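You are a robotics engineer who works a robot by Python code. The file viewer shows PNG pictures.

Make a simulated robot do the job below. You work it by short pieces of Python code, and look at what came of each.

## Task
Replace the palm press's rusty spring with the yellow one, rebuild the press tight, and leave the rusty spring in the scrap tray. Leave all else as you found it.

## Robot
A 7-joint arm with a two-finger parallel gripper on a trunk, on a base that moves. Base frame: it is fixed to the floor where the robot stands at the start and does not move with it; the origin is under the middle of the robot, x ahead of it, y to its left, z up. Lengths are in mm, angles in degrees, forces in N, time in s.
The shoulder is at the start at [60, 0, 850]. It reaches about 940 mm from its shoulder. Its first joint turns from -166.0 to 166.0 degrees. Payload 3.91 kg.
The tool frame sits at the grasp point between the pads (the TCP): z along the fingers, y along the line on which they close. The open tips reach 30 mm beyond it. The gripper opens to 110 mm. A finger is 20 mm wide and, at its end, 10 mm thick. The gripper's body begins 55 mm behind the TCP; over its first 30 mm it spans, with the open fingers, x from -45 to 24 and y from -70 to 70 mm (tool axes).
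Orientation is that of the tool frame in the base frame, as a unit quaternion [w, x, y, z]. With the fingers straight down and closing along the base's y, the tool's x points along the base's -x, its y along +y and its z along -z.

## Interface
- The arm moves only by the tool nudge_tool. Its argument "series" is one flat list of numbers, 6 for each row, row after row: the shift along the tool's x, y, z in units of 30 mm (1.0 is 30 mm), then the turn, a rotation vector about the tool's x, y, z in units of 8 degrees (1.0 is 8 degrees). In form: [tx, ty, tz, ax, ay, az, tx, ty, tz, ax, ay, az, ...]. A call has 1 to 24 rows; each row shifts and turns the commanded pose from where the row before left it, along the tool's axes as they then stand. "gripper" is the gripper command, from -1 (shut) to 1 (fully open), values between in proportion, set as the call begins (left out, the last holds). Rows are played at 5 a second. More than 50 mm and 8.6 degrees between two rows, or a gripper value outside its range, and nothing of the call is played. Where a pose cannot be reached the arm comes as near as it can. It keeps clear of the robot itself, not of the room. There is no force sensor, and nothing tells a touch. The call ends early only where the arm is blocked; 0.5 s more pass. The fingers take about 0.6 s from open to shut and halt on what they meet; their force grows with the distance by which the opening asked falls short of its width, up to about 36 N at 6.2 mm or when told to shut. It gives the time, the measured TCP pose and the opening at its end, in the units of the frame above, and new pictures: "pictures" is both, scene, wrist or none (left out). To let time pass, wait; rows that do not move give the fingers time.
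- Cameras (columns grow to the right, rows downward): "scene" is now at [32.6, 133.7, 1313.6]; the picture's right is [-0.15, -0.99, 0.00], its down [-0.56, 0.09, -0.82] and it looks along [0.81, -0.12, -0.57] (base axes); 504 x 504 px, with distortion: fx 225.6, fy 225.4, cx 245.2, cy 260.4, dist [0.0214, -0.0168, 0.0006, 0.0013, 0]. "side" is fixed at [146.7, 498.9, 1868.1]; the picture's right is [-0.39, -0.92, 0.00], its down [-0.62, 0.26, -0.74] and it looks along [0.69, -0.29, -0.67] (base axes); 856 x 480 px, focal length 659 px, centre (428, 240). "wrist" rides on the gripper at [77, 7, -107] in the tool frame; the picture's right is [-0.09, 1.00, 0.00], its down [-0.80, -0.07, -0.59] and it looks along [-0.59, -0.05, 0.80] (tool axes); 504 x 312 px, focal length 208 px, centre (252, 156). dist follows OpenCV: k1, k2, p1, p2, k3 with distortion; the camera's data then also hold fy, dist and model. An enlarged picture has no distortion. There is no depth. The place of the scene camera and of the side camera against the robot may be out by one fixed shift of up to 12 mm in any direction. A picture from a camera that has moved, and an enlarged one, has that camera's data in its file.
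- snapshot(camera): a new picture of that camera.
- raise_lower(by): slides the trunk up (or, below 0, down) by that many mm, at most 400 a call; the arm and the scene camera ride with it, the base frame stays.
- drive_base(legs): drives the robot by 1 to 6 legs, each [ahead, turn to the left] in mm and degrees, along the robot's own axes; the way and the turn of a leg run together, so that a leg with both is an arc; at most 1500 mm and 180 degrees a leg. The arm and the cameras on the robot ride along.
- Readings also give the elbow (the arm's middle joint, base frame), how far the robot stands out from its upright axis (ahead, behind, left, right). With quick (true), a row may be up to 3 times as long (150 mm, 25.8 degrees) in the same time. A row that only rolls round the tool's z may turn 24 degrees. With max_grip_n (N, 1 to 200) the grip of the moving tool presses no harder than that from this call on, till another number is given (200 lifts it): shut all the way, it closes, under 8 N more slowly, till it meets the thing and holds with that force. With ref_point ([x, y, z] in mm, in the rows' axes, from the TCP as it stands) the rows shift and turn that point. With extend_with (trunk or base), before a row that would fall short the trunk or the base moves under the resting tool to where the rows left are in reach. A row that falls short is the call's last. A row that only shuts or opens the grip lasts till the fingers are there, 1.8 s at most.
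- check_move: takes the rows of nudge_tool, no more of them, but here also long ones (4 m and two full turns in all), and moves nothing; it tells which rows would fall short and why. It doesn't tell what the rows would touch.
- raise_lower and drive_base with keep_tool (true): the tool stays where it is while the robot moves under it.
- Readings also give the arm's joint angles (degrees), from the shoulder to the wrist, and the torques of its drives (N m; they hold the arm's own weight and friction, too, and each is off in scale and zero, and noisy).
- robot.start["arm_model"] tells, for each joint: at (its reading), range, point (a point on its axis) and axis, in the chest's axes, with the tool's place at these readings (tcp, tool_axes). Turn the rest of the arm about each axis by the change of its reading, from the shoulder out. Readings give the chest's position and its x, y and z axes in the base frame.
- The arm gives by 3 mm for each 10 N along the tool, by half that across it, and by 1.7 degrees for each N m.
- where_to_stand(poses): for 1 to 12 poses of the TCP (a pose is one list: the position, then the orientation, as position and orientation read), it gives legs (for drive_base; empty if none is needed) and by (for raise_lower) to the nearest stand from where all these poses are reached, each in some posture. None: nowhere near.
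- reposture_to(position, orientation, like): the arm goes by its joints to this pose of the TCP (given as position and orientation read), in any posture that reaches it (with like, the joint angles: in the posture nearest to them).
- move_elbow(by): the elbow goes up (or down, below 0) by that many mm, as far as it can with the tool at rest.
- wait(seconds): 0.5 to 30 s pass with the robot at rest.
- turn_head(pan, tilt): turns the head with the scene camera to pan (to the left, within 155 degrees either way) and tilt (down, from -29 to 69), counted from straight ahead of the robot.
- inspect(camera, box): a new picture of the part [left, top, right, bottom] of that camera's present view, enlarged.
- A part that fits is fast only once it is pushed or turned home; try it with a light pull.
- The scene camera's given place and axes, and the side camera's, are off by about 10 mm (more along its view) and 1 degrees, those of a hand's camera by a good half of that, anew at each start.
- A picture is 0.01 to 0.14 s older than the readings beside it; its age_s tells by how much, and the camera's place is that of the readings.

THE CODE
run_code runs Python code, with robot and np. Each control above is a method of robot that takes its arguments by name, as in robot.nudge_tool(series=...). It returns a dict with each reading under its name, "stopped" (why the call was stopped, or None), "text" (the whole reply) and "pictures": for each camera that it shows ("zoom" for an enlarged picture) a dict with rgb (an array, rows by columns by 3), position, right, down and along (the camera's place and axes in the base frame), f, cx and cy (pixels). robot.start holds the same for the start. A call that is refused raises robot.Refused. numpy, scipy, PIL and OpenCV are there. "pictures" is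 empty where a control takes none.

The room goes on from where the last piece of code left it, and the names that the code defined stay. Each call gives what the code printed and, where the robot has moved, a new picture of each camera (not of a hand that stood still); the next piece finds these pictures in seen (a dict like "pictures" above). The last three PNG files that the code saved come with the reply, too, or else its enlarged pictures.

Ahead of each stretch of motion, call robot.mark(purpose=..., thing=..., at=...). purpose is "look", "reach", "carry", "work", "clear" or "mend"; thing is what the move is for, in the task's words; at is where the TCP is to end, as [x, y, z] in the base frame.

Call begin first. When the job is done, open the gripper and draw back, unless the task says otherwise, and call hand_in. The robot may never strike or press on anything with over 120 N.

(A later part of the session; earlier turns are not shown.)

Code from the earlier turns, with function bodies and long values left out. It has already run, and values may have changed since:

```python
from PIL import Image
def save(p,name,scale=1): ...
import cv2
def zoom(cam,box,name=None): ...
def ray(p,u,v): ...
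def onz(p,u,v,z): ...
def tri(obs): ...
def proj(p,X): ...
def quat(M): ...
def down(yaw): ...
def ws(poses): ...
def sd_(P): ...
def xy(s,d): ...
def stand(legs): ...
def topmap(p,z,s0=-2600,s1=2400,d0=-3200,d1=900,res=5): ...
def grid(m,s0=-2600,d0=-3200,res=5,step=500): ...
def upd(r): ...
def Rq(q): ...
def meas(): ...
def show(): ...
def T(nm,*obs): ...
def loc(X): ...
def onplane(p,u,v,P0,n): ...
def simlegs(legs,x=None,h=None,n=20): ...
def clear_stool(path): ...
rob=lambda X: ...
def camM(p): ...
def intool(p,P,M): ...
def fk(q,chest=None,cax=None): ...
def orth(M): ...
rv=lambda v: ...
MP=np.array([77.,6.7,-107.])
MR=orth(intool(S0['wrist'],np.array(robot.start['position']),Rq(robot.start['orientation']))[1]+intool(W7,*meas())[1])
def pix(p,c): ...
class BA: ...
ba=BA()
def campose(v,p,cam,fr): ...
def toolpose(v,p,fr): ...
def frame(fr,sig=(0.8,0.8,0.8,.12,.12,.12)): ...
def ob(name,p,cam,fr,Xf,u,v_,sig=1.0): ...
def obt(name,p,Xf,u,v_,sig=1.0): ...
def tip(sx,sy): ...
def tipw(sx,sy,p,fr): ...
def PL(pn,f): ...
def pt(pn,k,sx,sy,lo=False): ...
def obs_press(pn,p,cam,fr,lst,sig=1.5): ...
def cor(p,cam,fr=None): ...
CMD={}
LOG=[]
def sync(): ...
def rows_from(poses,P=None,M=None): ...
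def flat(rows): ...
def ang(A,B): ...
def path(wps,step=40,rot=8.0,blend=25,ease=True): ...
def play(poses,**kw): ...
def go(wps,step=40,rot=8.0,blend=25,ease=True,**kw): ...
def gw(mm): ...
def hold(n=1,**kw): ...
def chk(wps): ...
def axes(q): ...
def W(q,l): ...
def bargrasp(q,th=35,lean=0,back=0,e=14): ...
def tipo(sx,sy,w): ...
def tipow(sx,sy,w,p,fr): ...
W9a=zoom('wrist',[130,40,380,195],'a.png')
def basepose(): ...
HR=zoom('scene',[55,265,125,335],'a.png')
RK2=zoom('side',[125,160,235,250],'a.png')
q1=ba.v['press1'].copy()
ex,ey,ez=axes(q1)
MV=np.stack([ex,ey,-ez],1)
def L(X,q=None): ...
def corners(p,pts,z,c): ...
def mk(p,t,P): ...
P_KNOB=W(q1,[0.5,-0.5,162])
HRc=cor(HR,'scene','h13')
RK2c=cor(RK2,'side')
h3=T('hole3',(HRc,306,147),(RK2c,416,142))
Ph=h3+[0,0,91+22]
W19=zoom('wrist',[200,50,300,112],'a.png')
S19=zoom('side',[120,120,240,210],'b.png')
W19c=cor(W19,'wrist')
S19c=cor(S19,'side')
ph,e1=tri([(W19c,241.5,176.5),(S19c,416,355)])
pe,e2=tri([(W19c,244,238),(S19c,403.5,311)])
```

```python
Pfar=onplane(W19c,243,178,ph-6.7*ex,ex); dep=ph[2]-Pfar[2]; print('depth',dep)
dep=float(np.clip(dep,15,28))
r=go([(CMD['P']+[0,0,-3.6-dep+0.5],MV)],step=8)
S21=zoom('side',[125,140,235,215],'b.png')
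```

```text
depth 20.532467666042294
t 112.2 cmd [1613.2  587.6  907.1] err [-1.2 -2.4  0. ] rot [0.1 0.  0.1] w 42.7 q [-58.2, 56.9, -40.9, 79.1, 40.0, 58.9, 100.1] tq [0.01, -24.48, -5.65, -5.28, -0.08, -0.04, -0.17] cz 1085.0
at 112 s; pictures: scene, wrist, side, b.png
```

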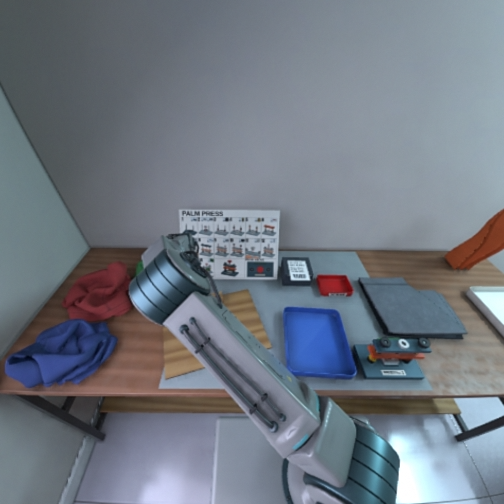

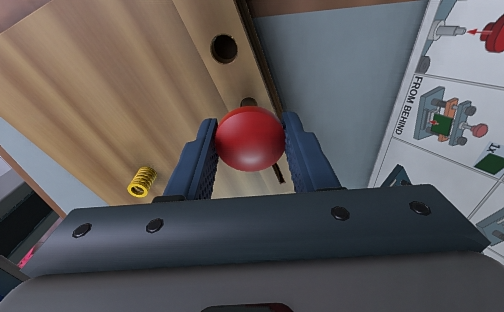

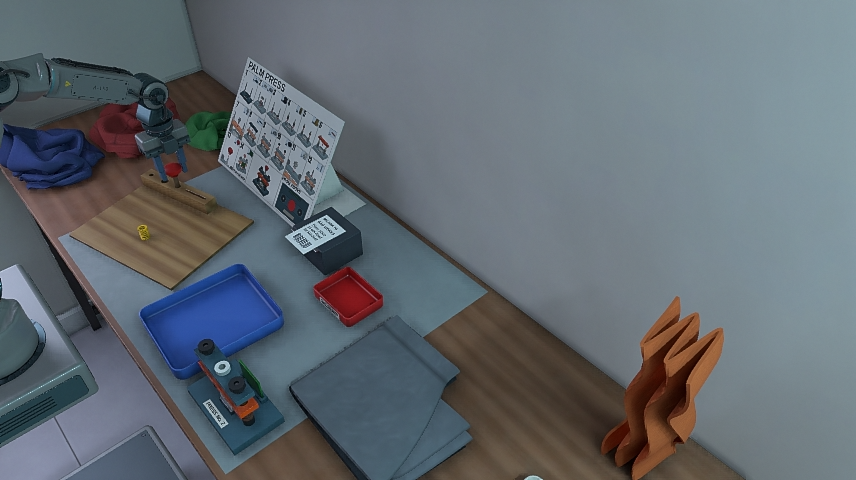

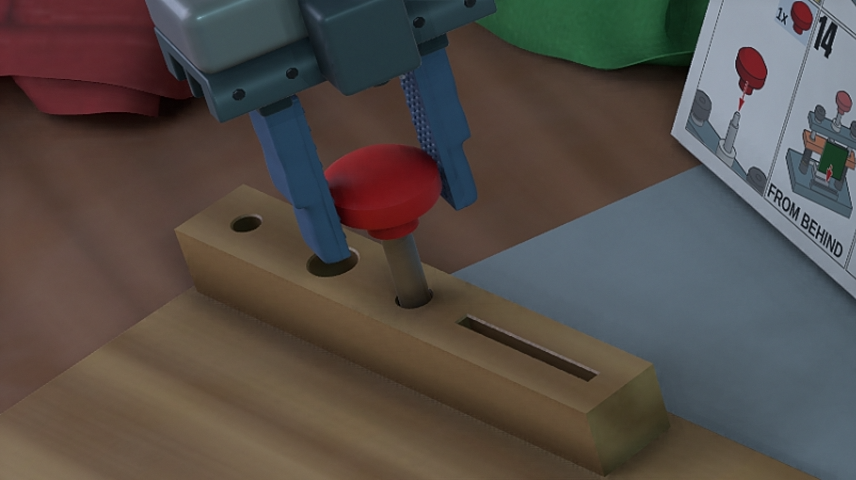

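```python
P_RACK=CMD['P'].copy()
T_SYNC=99.1
def offset():
    E=np.array([l[3] for l in LOG if l[0]>T_SYNC]); Er=np.array([l[4] for l in LOG if l[0]>T_SYNC]); return np.median(E,0),np.median(Er,0)
OFF,OFFR=offset(); print(OFF,OFFR.round(2).tolist())
def MR_(a): return MV@rv([0,0,a])
def C_(l): return W(q1,l)-OFF
mk('clear','palm press knob and plunger',P_RACK+[0,0,50])
r=hold(1,gripper=gw(58))
mk('reach','left nut',C_([55,0,134]))
Pa=P_RACK+[0,0,62]; Pb=C_([55,0,164])
poses=path([(Pa,MV),(Pb+[0,0,14],MR_(126)),(Pb,MR_(126))],step=46,rot=8.3,blend=25)
print(len(poses)); print(robot.check_move(series=flat(rows_from(poses[:24])))['text'])
r=play(poses)
W22=robot.snapshot(camera='wrist')['pictures']['wrist']
W22a=zoom('wrist',[205,75,305,137],'a.png'); S22=zoom('side',[160,310,310,420],'b.png'); S22r=zoom('side',[125,140,235,215],'c.png')
```

```text
[-0.5 -1.9 -0.7] [-0.02, 0.11, 0.09]
t 112.8 cmd [1613.2  587.6  907.1] err [-1.1 -2.4 -0.1] rot [0.1 0.  0.1] w 58.6 q [-58.2, 56.9, -40.9, 79.0, 40.0, 58.9, 100.1] tq [-0.46, -23.56, -5.27, -5.36, -0.07, 0.1, -0.12] cz 1085.0
18
every row is in reach
t 116.9 cmd [979.1 593.1 983.5] err [-1.9 -0.3 -0.2] rot [-0.2 -0.3 -0.1] w 58.6 q [-19.6, 38.5, -76.2, 127.9, 49.1, 53.3, 129.1] tq [-1.21, -11.84, -5.32, -4.72, -0.08, 0.1, -0.14] cz 1085.3
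at 117 s; pictures: scene, wrist, side, a.png, b.png, c.png
```

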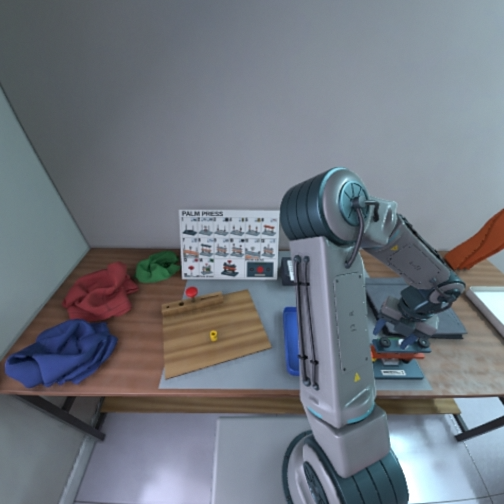

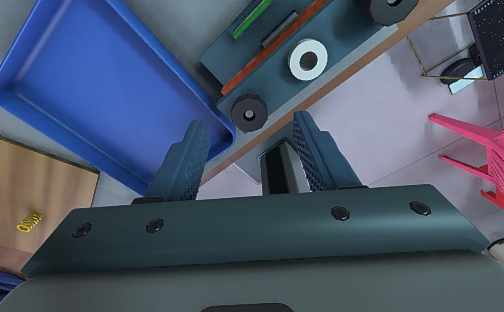

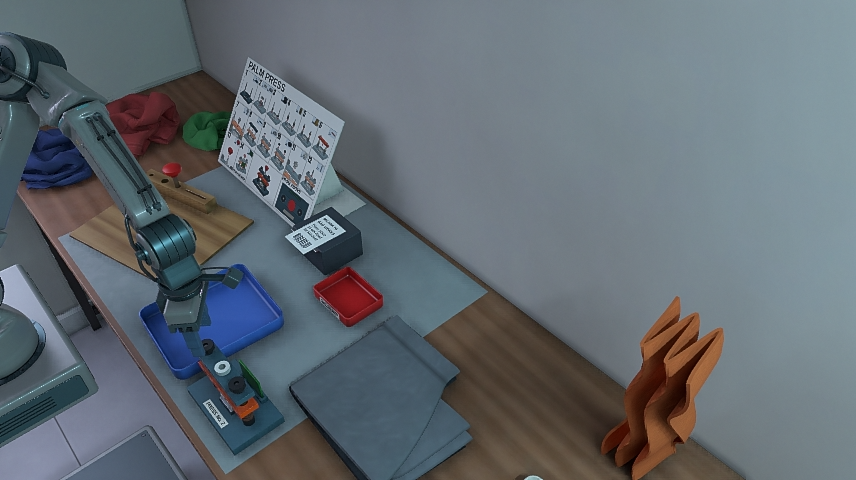

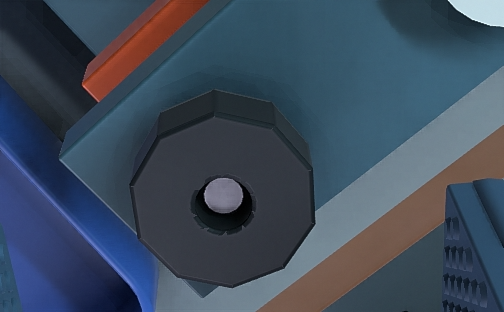

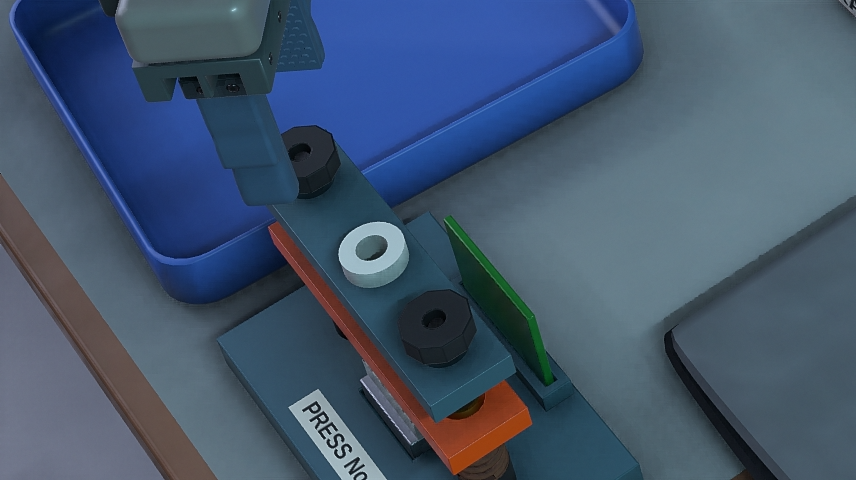

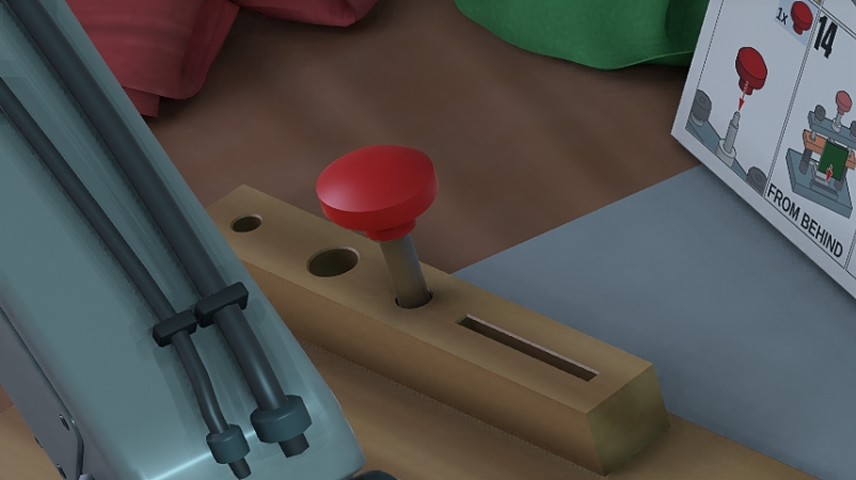

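```python
obs_press('press1',W22a,'wrist','w22',[('nut',1,0,0,223.5,205),('bar',1,1,0,59,158),('bar',1,-1,0,203,297),('plate',1,1,0,83,88)],1.5)
W22b=zoom('wrist',[270,0,430,100],'a.png')
obt('t221',W22a,tipo(1,1,58.6),446,185,2.5)
ba.solve()
for k in ('wrist','fing','press1','base','bar','plate','nut','n_w16','n_w22'): print(k,ba.v[k],ba.sig[k])
Pt,Mt=toolpose(ba.v,W22a,'w22'); qq=ba.v['press1']
print('nut in tool',Mt.T@(W(qq,[ba.v['nut'][0],0,ba.v['nut'][1]])-Pt), 'tool',L(Pt,qq),'cmd',L(CMD['P']+OFF))
def wcam(p):
    """wrist picture as a camera in the tool frame"""
    d=ba.v['wrist']; Mc=MR@rv(d[3:]); q=dict(p); q.update(position=MP+MR@d[:3],right=Mc[:,0],down=Mc[:,1],along=Mc[:,2]); return q
print(wcam(W22a)['position'], onz(wcam(W22a),223.5,205,46.7))
```

```text
cost 42.8 n 325
  big press1sideNonebar-1-10 [-0.3  2.5]
wrist [-0.9  1.2 10.7  0.3  0.8  0.5] [0.4 0.4 0.7 0.1 0.1 0.1]
fing [ 9.7 55.8 30. ] [0.2 0.2 0.3]
press1 [926.5 573.4 818.5  18.9] [0.6 0.5 1.1 0.1]
base [88.3 52.1 16.4] [0.2 0.2 0.6]
bar [75.8 17.8 98.8 87.4] [0.2 0.1 0.5 0.5]
plate [76.3 17.5 62.2 50.4] [0.2 0.2 0.5 0.8]
nut [ 55.1 117.4] [0.2 0.5]
n_w16 [ 0.5  0.  -0.3  0.  -0.   0. ] [0.6 0.6 0.7 0.1 0.1 0.1]
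n_w22 [ 0.  -0.   0.3 -0.  -0.  -0. ] [0.6 0.6 0.7 0.1 0.1 0.1]
nut in tool [ 1.2 -0.3 47.9] tool [ 55.5  -1.3 165.2] cmd [ 55.  -0. 164.]
[ 69.8   5.2 -99.1] [ 1.7 -0.3 46.7]
at 117 s; pictures: a.png
```

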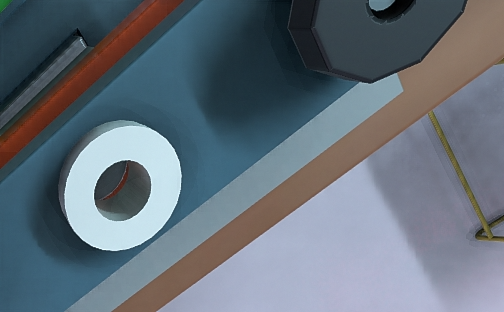

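```python
q1=ba.v['press1'].copy(); ex,ey,ez=axes(q1)
def rollposes(a0,a1,P0,P1,rate=23.5,slow0=False,slow1=False):
    d=abs(a1-a0); w=[]
    pre=[6,12] if slow0 else [12]; post=[12,6] if slow1 else [12]
    if d<=sum(pre)+sum(post): n=max(1,int(np.ceil(d/8))); w=[d/n]*n
    else:
        rest=d-sum(pre)-sum(post); n=int(np.ceil(rest/rate)); w=pre+[rest/n]*n+post
    f=np.cumsum(w)/d
    return [(P0+(P1-P0)*t,MR_(a0+(a1-a0)*t)) for t in f]
PNL=C_([54.7,0.8,133.5])
r=go([(PNL,MR_(126))],step=14,gripper=gw(40))
r=hold(1,gripper=-1)
W23=zoom('wrist',[195,90,315,164],'a.png')
mk('work','left nut',PNL)
r=play(rollposes(126,72,PNL,PNL,rate=18,slow0=True))
W24=zoom('wrist',[195,90,315,164],'b.png'); S24=zoom('side',[160,310,310,420],'c.png')
```

```text
t 118.0 cmd [979.1 592.2 952.7] err [-1.6 -2.3 -0.8] rot [0. 0. 0.] w 40.4 q [-15.4, 40.7, -70.8, 128.7, 53.5, 50.2, 126.0] tq [-0.24, -13.43, -5.47, -3.14, 0.01, -0.05, -0.21] cz 1085.3
t 118.6 cmd [979.1 592.2 952.7] err [-1.5 -1.5  0.4] rot [-0.  -0.2  0. ] w 27.1 q [-15.5, 40.7, -70.8, 128.7, 53.5, 50.2, 126.0] tq [1.39, -12.26, -6.14, -4.0, -0.28, -0.4, -0.17] cz 1085.3
t 120.0 cmd [979.1 592.2 952.7] err [-1.  -1.5  0.5] rot [ 0.2 -0.2  0.1] w 27.1 q [-8.5, 31.7, -59.3, 128.6, 42.2, 42.5, 82.1] tq [0.57, -12.5, -4.93, -4.67, -0.18, -0.67, -0.26] cz 1085.2
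at 120 s; pictures: scene, wrist, side, a.png, b.png, c.png
```

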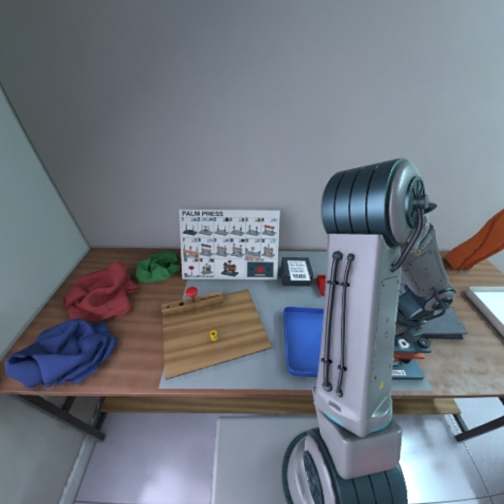

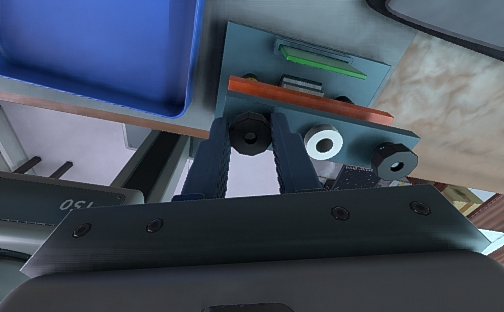

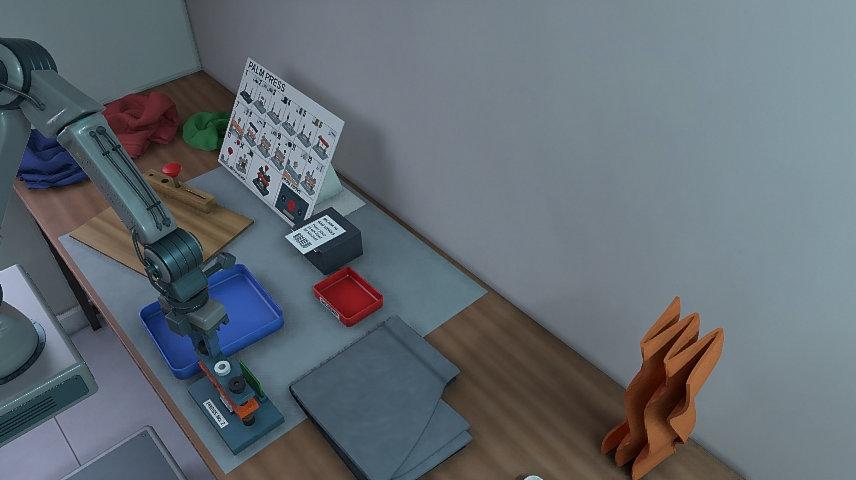

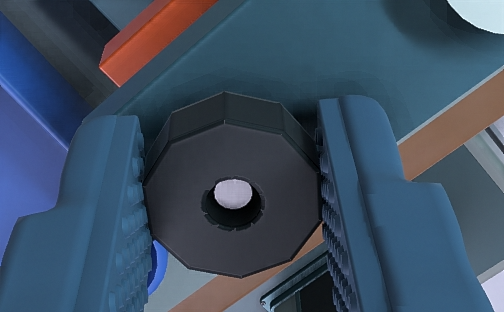

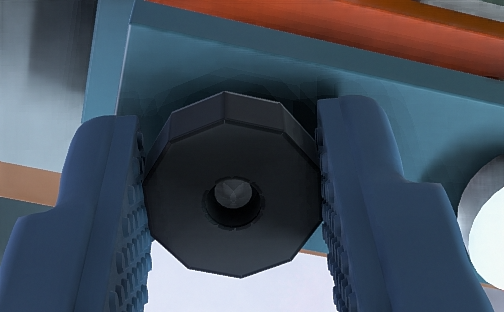

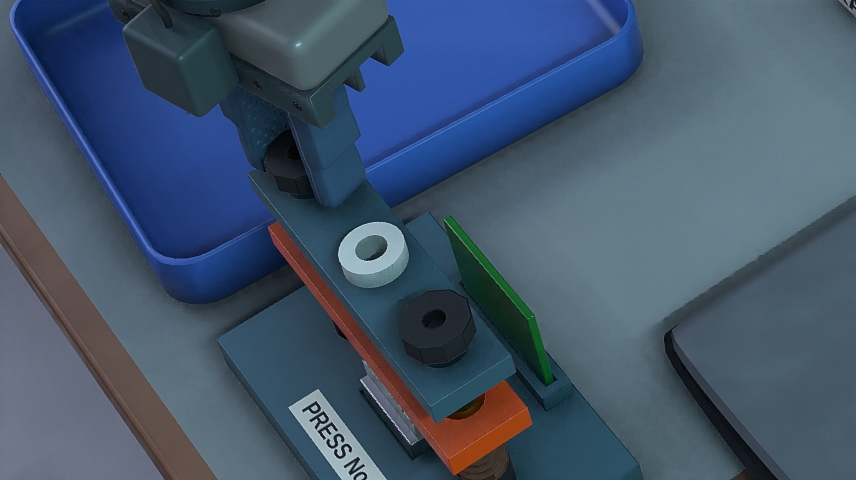

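```python
poses=rollposes(72,-162,PNL,PNL+[0,0,1.0])
print(robot.check_move(series=flat(rows_from(rollposes(72,-198,PNL,PNL))))['text'])
r=play(poses)
W25=zoom('wrist',[195,90,315,164],'b.png'); S25=zoom('side',[160,310,310,420],'c.png')
```

```text
every row is in reach
t 122.6 cmd [979.1 592.2 953.7] err [-0.2 -1.4  0.6] rot [-0.2 -0.  -0.2] w 27.1 q [37.1, 18.6, -4.5, 128.9, 2.9, 32.3, -114.9] tq [-0.12, -14.37, -0.26, -4.84, -0.16, -0.06, -0.1] cz 1085.7
at 123 s; pictures: scene, wrist, side, b.png, c.png
```

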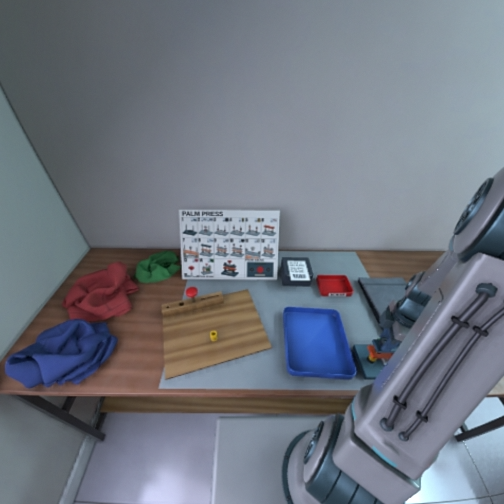

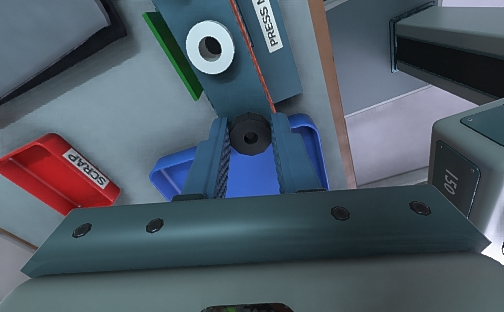

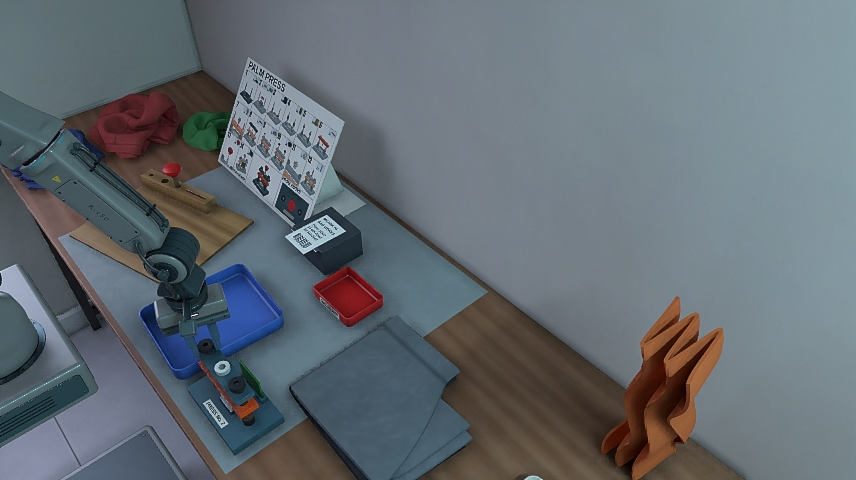

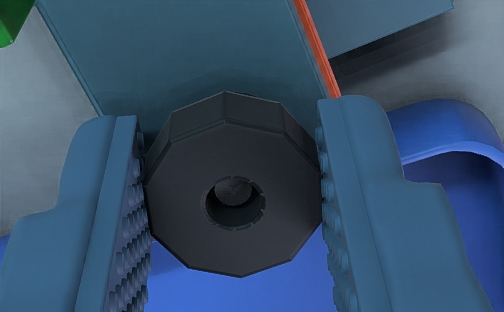

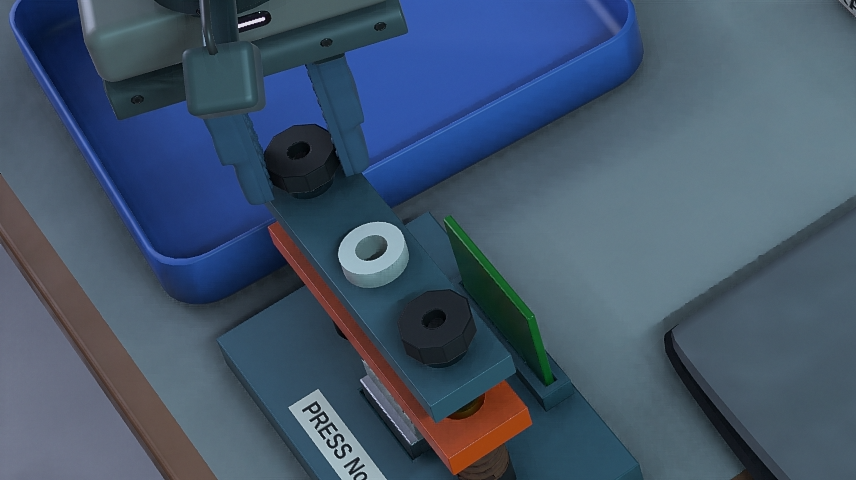

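```python
def crops(lst,name,s=5):
    ims=[]
    for p,(x0,y0,x1,y1),gain in lst:
        a=p['rgb'][y0:y1,x0:x1].astype(float); a=np.clip(255*(a/255*gain)**0.8,0,255).astype(np.uint8)
        a=cv2.resize(a,None,fx=s,fy=s,interpolation=cv2.INTER_CUBIC)
        for x in range((x0//10+1)*10,x1,10): u=int((x-x0+0.5)*s); cv2.line(a,(u,0),(u,6),(255,255,0),1); cv2.putText(a,str(x),(u-10,16),0,0.3,(255,255,0),1)
        for y in range((y0//10+1)*10,y1,10): v=int((y-y0+0.5)*s); cv2.line(a,(0,v),(6,v),(255,255,0),1); cv2.putText(a,str(y),(7,v+3),0,0.3,(255,255,0),1)
        ims.append(a)
    h=max(i.shape[0] for i in ims); ims=[np.pad(i,((0,h-i.shape[0]),(0,4),(0,0))) for i in ims]
    Image.fromarray(np.concatenate(ims,1)).save(name)
crops([(S22,(260,115,350,205),2.2),(S25,(260,115,350,205),2.2)],'a.png')
crops([(W23,(195,165,275,240),1.3),(W24,(195,165,275,240),2.8),(W25,(195,165,275,240),2.5)],'b.png')
S25c=cor(S25,'side'); print(proj(S25c,W(q1,[55.1,0,117.4])),proj(S25c,W(q1,[55.1,0,127.4])))
print(proj(wcam(W25),[0,0,20]),proj(wcam(W25),[0,0,30]))
```

```text
[[300.5 151.7]] [[294.9 136.3]]
[[232.3 191.5]] [[231.7 161. ]]
at 123 s; pictures: a.png, b.png
```

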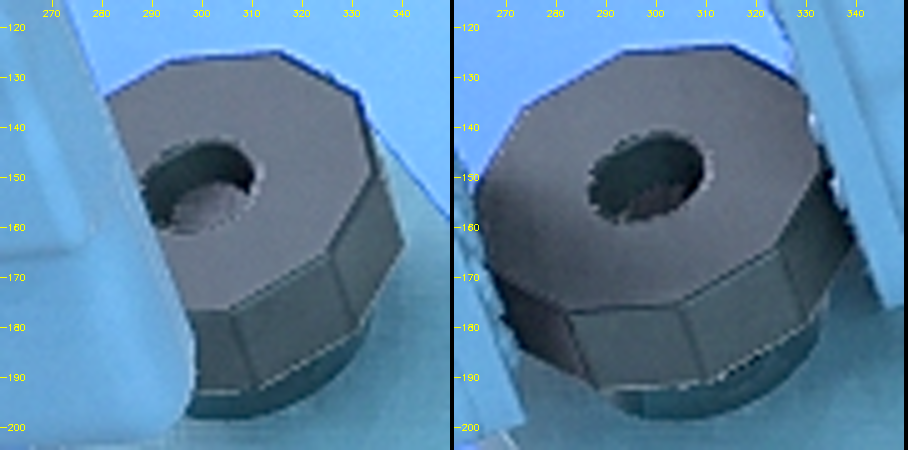

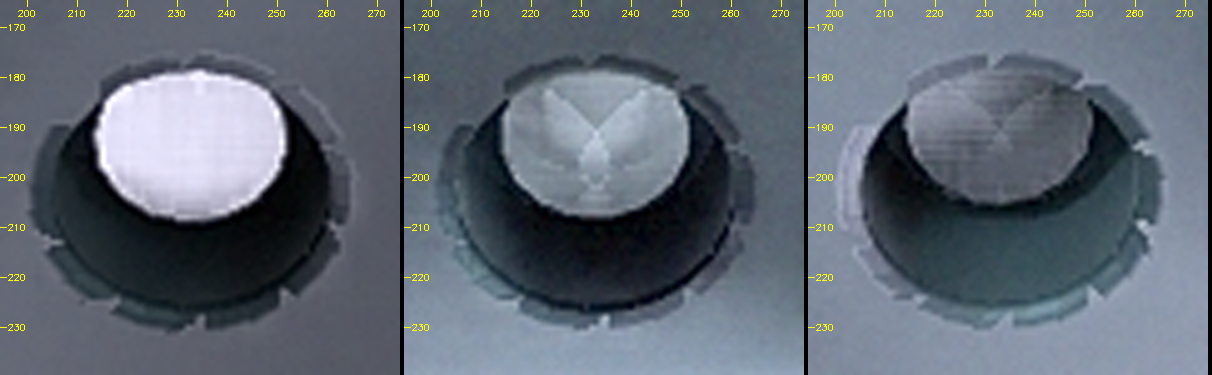

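```python
PITCH=1.25
SBOX=[160,325,280,405]
def side6(): return zoom('side',SBOX)
def shift(pa,pb,c,h=16,sr=30):
    a=cv2.cvtColor(pa['rgb'],cv2.COLOR_RGB2GRAY).astype(np.float32);b=cv2.cvtColor(pb['rgb'],cv2.COLOR_RGB2GRAY).astype(np.float32)
    a=cv2.GaussianBlur(a,(0,0),1);b=cv2.GaussianBlur(b,(0,0),1)
    x,y=int(round(c[0])),int(round(c[1])); t=a[y-h:y+h+1,x-h:x+h+1]; y0=max(0,y-h-sr);x0=max(0,x-h-sr)
    m=cv2.matchTemplate(b[y0:y+h+sr+1,x0:x+h+sr+1],t,cv2.TM_CCOEFF_NORMED); _,mx,_,(i,j)=cv2.minMaxLoc(m)
    def sub(l,c_,r_): return 0.5*(l-r_)/(l-2*c_+r_) if (l-2*c_+r_)!=0 else 0
    di=sub(*m[j,i-1:i+2]) if 0<i<m.shape[1]-1 else 0; dj=sub(*m[j-1:j+2,i]) if 0<j<m.shape[0]-1 else 0
    return np.array([x0+i+di+h-x,y0+j+dj+h-y]),mx
def rise(pa,pb,l,h=18):
    pc=cor(pa,'side'); c=proj(pc,W(q1,l))[0]; up=proj(pc,W(q1,np.array(l)+[0,0,1]))[0]-c
    s,mx=shift(pa,pb,c,h); return round(float(s@up/(up@up)),2),s,round(mx,2)
r=play(rollposes(-162,-198,CMD['P'],PNL+[0,0,1.1]))
turnsL=0.9; SL=[side6()]
def unstroke(P0,turns,bias=1.2):
    Pg=P0+[0,0,turns*PITCH]
    hold(1,gripper=gw(36))
    play(rollposes(-198,162,CMD['P'],Pg))
    hold(1,gripper=-1)
    play(rollposes(162,-198,Pg,Pg+[0,0,PITCH+bias]))
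    return turns+1
turnsL=unstroke(PNL,turnsL); SL.append(side6())
print(rise(SL[0],SL[1],[55.1,0,118.5]))
save(SL[1],'a.png'); W26=zoom('wrist',[195,90,315,164],'b.png')
```

```text
t 123.6 cmd [979.1 592.2 953.8] err [-0.2 -1.7  0.6] rot [-0.3 -0.2  0.1] w 27.1 q [44.9, 18.7, 4.3, 128.7, -2.2, 32.6, -146.3] tq [0.21, -13.2, 0.19, -4.94, -0.13, -0.06, -0.26] cz 1085.7
t 124.2 cmd [979.1 592.2 953.8] err [-0.2 -1.8  0.6] rot [-0.4 -0.3  0.1] w 36.7 q [45.0, 18.6, 4.3, 128.8, -2.2, 32.5, -146.4] tq [-0.54, -12.76, -0.03, -5.02, -0.17, 0.1, -0.12] cz 1085.7
t 128.0 cmd [979.1 592.2 953.8] err [-0.7  0.4  0.2] rot [-0.2 -0.1 -0.3] w 36.7 q [-18.7, 47.2, -77.2, 129.0, 59.6, 56.4, 157.2] tq [-0.31, -13.61, -6.5, -3.62, -0.13, 0.0, -0.22] cz 1085.4
t 128.6 cmd [979.1 592.2 953.8] err [-0.8  0.1  0.2] rot [-0.3 -0.1 -0.3] w 27.4 q [-18.6, 47.2, -77.1, 128.9, 59.6, 56.4, 157.1] tq [0.68, -13.77, -6.59, -4.05, -0.13, -0.24, -0.21] cz 1085.4
t 132.4 cmd [979.1 592.2 956.3] err [-0.6 -1.  -0.2] rot [-0.1 -0.1  0.1] w 27.3 q [45.8, 18.4, 5.4, 128.7, -2.9, 33.1, -145.6] tq [-0.31, -15.59, -0.47, -5.55, -0.12, -0.11, -0.16] cz 1084.9
(1.22, array([-0.8, -2.6], dtype=float32), 0.99)
at 132 s; pictures: scene, wrist, side, a.png, b.png
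```

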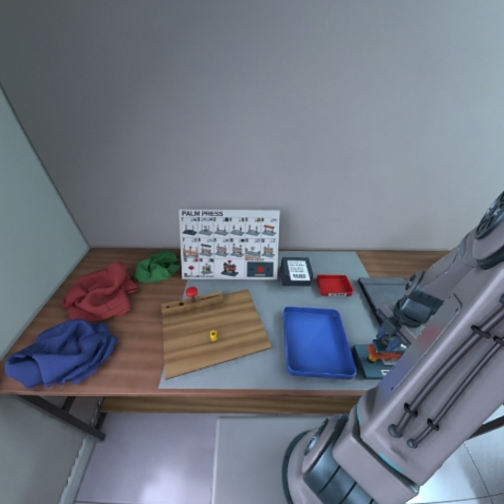

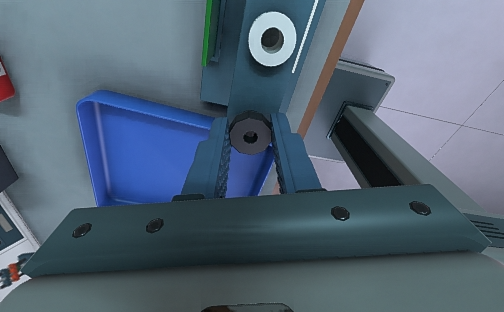

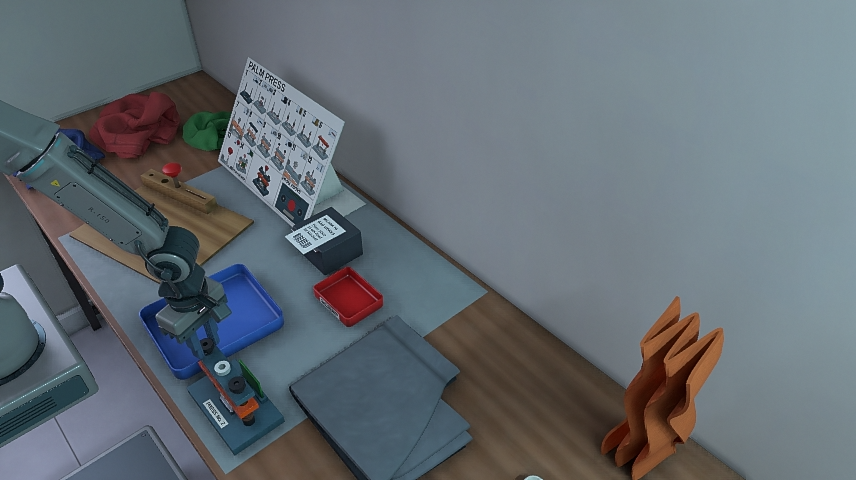

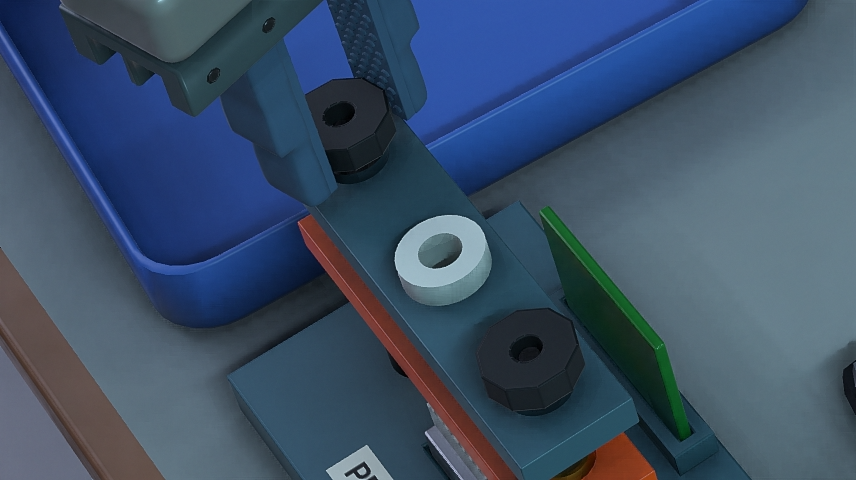

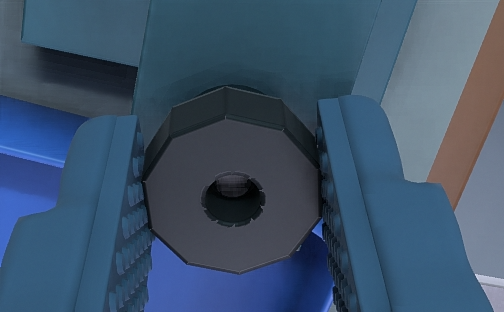

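```python
while turnsL<4.5:
    turnsL=unstroke(PNL,turnsL); SL.append(side6())
    rs=rise(SL[-2],SL[-1],[55.1,0,117.4+(turnsL-1)*PITCH]); print('TURNS',turnsL,rs)
    if abs(rs[0]-PITCH)>0.4 or rs[2]<0.8: break
save(SL[-1],'a.png'); W27=zoom('wrist',[195,90,315,164],'b.png')
```

```text
t 133.1 cmd [979.1 592.2 956.3] err [-0.2 -0.7  0.1] rot [-0.1 -0.1  0.1] w 36.5 q [45.9, 18.3, 5.4, 128.6, -2.8, 33.3, -145.7] tq [-0.95, -13.71, 0.54, -5.07, -0.2, 0.11, -0.15] cz 1084.9
t 137.0 cmd [979.1 592.2 955.1] err [-0.4 -1.8  1.3] rot [ 0.2  0.1 -0.3] w 36.5 q [-18.6, 46.8, -76.9, 128.4, 58.3, 56.3, 158.2] tq [0.06, -14.12, -6.38, -3.4, -0.11, -0.01, -0.15] cz 1084.9
t 137.6 cmd [979.1 592.2 955.1] err [-0.6 -1.7  1.3] rot [ 0.2  0.1 -0.3] w 27.3 q [-18.6, 46.7, -76.9, 128.4, 58.3, 56.3, 158.2] tq [-0.68, -13.62, -5.81, -3.85, 0.1, 0.09, -0.19] cz 1084.9
t 141.4 cmd [979.1 592.2 957.5] err [-1.  -1.7  0.6] rot [0.1 0.  0.1] w 27.2 q [43.7, 18.2, 3.0, 128.5, -1.8, 33.4, -146.6] tq [-0.42, -14.83, -0.11, -5.91, -0.2, -0.13, -0.17] cz 1085.1
TURNS 2.9 (1.2, array([-0.8, -2.6], dtype=float32), 0.99)
t 142.0 cmd [979.1 592.2 957.5] err [-1.8 -2.6  0.4] rot [0.1 0.  0.1] w 36.5 q [43.7, 18.1, 3.0, 128.4, -1.8, 33.6, -146.6] tq [-0.63, -14.11, -0.32, -5.0, -0.09, 0.13, -0.09] cz 1085.1
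t 146.0 cmd [979.1 592.2 956.3] err [-1.3 -0.3  0.7] rot [-0.3  0.  -0.2] w 36.5 q [-18.8, 47.0, -77.4, 128.7, 59.0, 56.5, 157.4] tq [-0.03, -13.58, -6.39, -3.76, -0.16, -0.09, -0.23] cz 1085.9
t 146.7 cmd [979.1 592.2 956.3] err [-0.9 -0.8  0.6] rot [-0.3  0.  -0.1] w 27.4 q [-18.7, 47.0, -77.3, 128.7, 59.0, 56.5, 157.4] tq [-0.18, -13.92, -6.76, -3.27, -0.27, -0.19, -0.21] cz 1085.9
t 150.4 cmd [979.1 592.2 958.8] err [-0.8 -1.4 -0.6] rot [-0.1  0.2 -0.1] w 27.4 q [44.7, 18.1, 4.2, 128.6, -2.7, 33.2, -145.6] tq [-0.94, -16.33, -0.06, -6.46, -0.12, -0.06, -0.16] cz 1085.7
TURNS 3.9 (1.25, array([-0.8, -2.7], dtype=float32), 1.0)
t 151.2 cmd [979.1 592.2 958.8] err [-1.8 -2.9  0.7] rot [-0.1  0.2 -0.1] w 36.2 q [44.7, 17.9, 4.2, 128.5, -2.7, 33.5, -145.6] tq [-0.17, -13.32, 0.04, -4.09, -0.04, 0.09, -0.1] cz 1085.8
t 154.9 cmd [979.1 592.2 957.6] err [-0.6 -0.2  1.1] rot [-0.3 -0.1 -0.1] w 36.2 q [-18.9, 46.4, -77.3, 128.7, 58.5, 56.3, 157.8] tq [0.01, -12.99, -6.35, -4.12, -0.15, 0.0, -0.15] cz 1085.5
t 155.5 cmd [979.1 592.2 957.6] err [-0.8 -0.1  1.1] rot [-0.2 -0.1 -0.1] w 27.4 q [-18.8, 46.4, -77.3, 128.7, 58.5, 56.3, 157.8] tq [-0.66, -13.49, -5.66, -3.7, 0.08, -0.01, -0.21] cz 1085.5
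t 159.3 cmd [979.1 592.2 960. ] err [-1.8 -2.2  2.3] rot [ 0.1 -0.1 -0.1] w 27.4 q [45.0, 17.6, 4.4, 128.3, -2.5, 34.3, -146.0] tq [0.14, -14.11, 0.02, -4.62, -0.05, 0.12, -0.14] cz 1084.7
TURNS 4.9 (2.38, array([-2.8, -4.7], dtype=float32), 1.0)
at 159 s; pictures: scene, wrist, side, a.png, b.png
```

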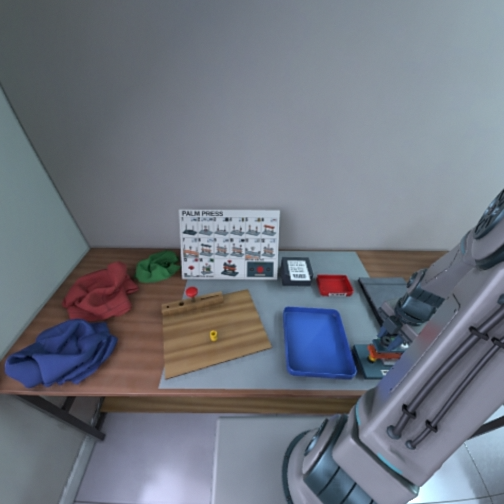

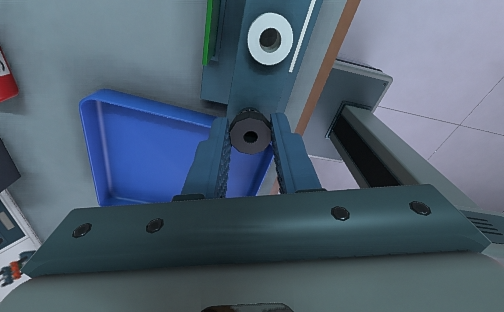

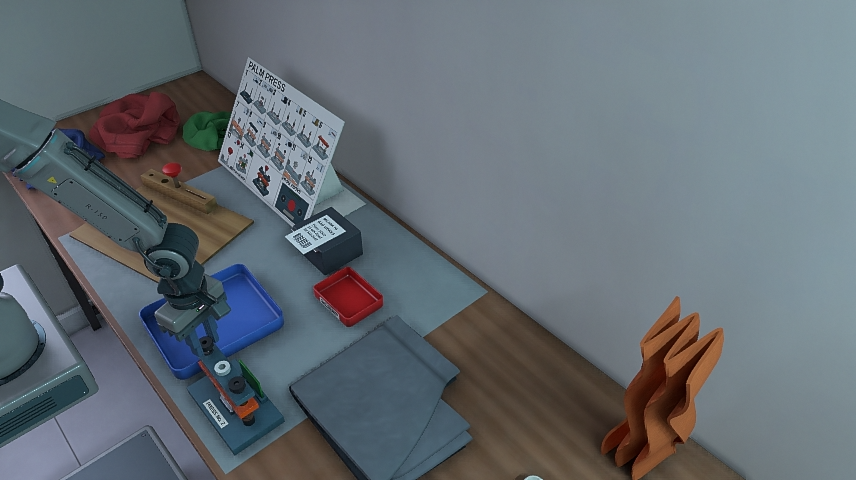

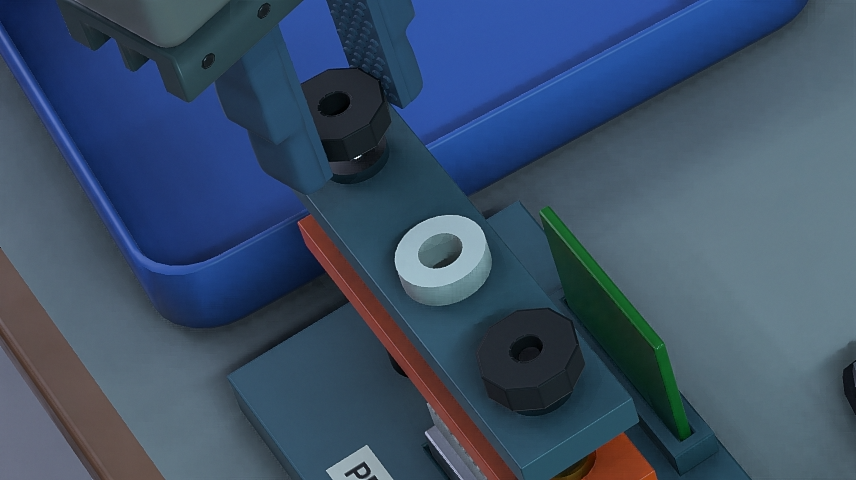

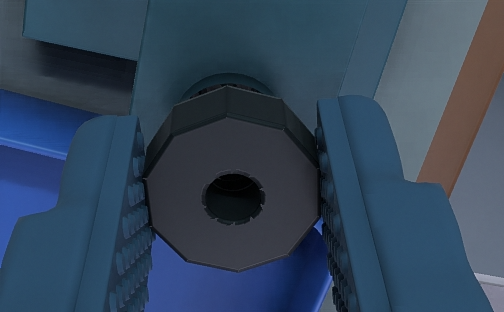

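```python
q0=ba.v['press0']; W9c=cor(W9a,'wrist'); e0=axes(q0)[0]
nt=L(onplane(W9c,229,191,W(q0,[55.1,0,0]),e0),q0); print('nut top centre',nt)
for nm,(u,v,x) in dict(nut_top_edge=(216,157,69.2),nut_bot_edge=(216,96,69.2),washer_bot=(222,68,65.3),bar_top_end=(210,22,75.8)).items():
    print(nm,L(onplane(W9c,u,v,W(q0,[x,0,0]),e0),q0))
TZ=zoom('side',[130,255,300,385],'a.png'); HT=zoom('scene',[275,295,365,385],'b.png')
crops([(SL[-1],(300,120,410,200),2.0),(W9a,(160,55,290,135),2.0)],'c.png')
```

```text
nut top centre [ 55.1  -1.2 117.5]
nut_top_edge [ 69.2  -1.7 118.4]
nut_bot_edge [ 69.2  -1.3 107.8]
washer_bot [65.3 -0.4 99.3]
bar_top_end [ 75.8  -1.  100. ]
at 159 s; pictures: a.png, b.png, c.png
```

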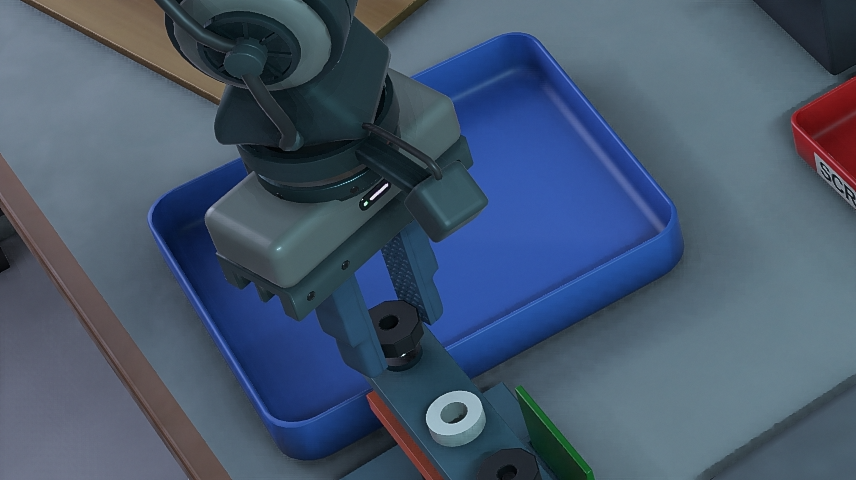

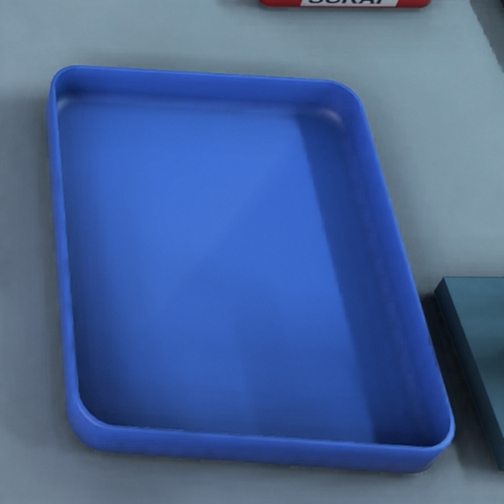

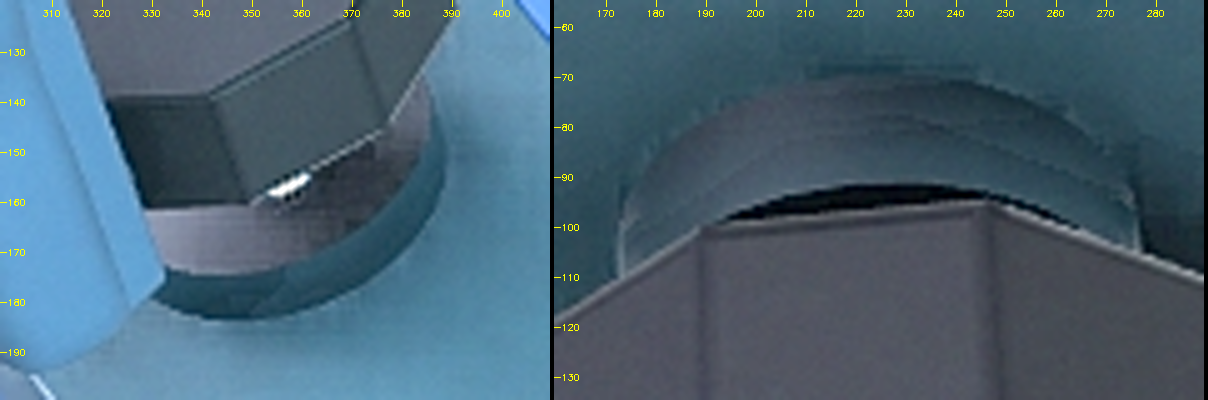

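```python
TZc=cor(TZ,'side');HTc=cor(HT,'scene')
cs=[T('rim',(HTc,*a_),(TZc,*b_)) for a_,b_ in [((349,86),(678,215)),((451,440),(283,425)),((56,70),(522,33)),((80,415),(150,207))]]
zr=np.mean([c_[2] for c_ in cs]); TC=[onz(HTc,u,v,zr) for u,v in [(50,65),(352,81),(462,447),(68,423)]]; print([L(t) for t in TC])
ZF=q1[2]-16.4+2.5   # tray floor, estimated
OFF,OFFR=offset(); print('OFF',OFF)
def TP(lx,ly,h): return np.r_[C_([lx,ly,0])[:2],ZF+h-OFF[2]]
print(onplane(wcam(W27),233.5,197.5,np.array([0.3,0,0]),np.array([1.,0,0])))
PARK={'nutL':(TP(235,5,32.4),-180)}
NUT_FREE_L=(CMD['P'].copy(),-198)
Pp,ap=PARK['nutL']; mk('carry','left nut',Pp)
P0=CMD['P'].copy()
r=go([(P0+[0,0,24],MR_(-198)),(np.r_[Pp[:2],P0[2]+5],MR_(ap)),(Pp+[0,0,12],MR_(ap))],step=40,blend=20)
W28=zoom('wrist',[195,80,315,154],'a.png'); S28=zoom('side',[125,290,245,370],'b.png'); S28p=side6(); save(S28p,'c.png')
```

```text
rim [1090.7  440.4  835.6] sd [856.3 270.7] [1.3, 1.3]
rim [1028.7  661.9  836.6] sd [870.1  41.1] [1.0, 1.0]
rim [1277.   492.4  832.4] sd [1049.3  282.5] [0.3, 0.3]
rim [1217.2  713.3  832.8] sd [1065.1   54.2] [1.2, 1.2]
[array([309.2, 193.4,  15.9]), array([108.4, 182.5,  15.9]), array([119.7, -52.3,  15.9]), array([327.9, -41.7,  15.9])]
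OFF [-0.8 -1.6  0.4]
[ 0.3  0.2 17.6]
t 161.7 cmd [1151.2  646.5  848.6] err [-0.1 -2.   1.7] rot [ 0.1 -0.1 -0. ] w 27.4 q [16.0, 29.3, 3.1, 143.3, -11.1, 7.6, -91.7] tq [-0.13, -14.52, -0.04, -1.97, -0.05, 0.01, -0.26] cz 1084.8
at 162 s; pictures: scene, wrist, side, a.png, b.png, c.png
```

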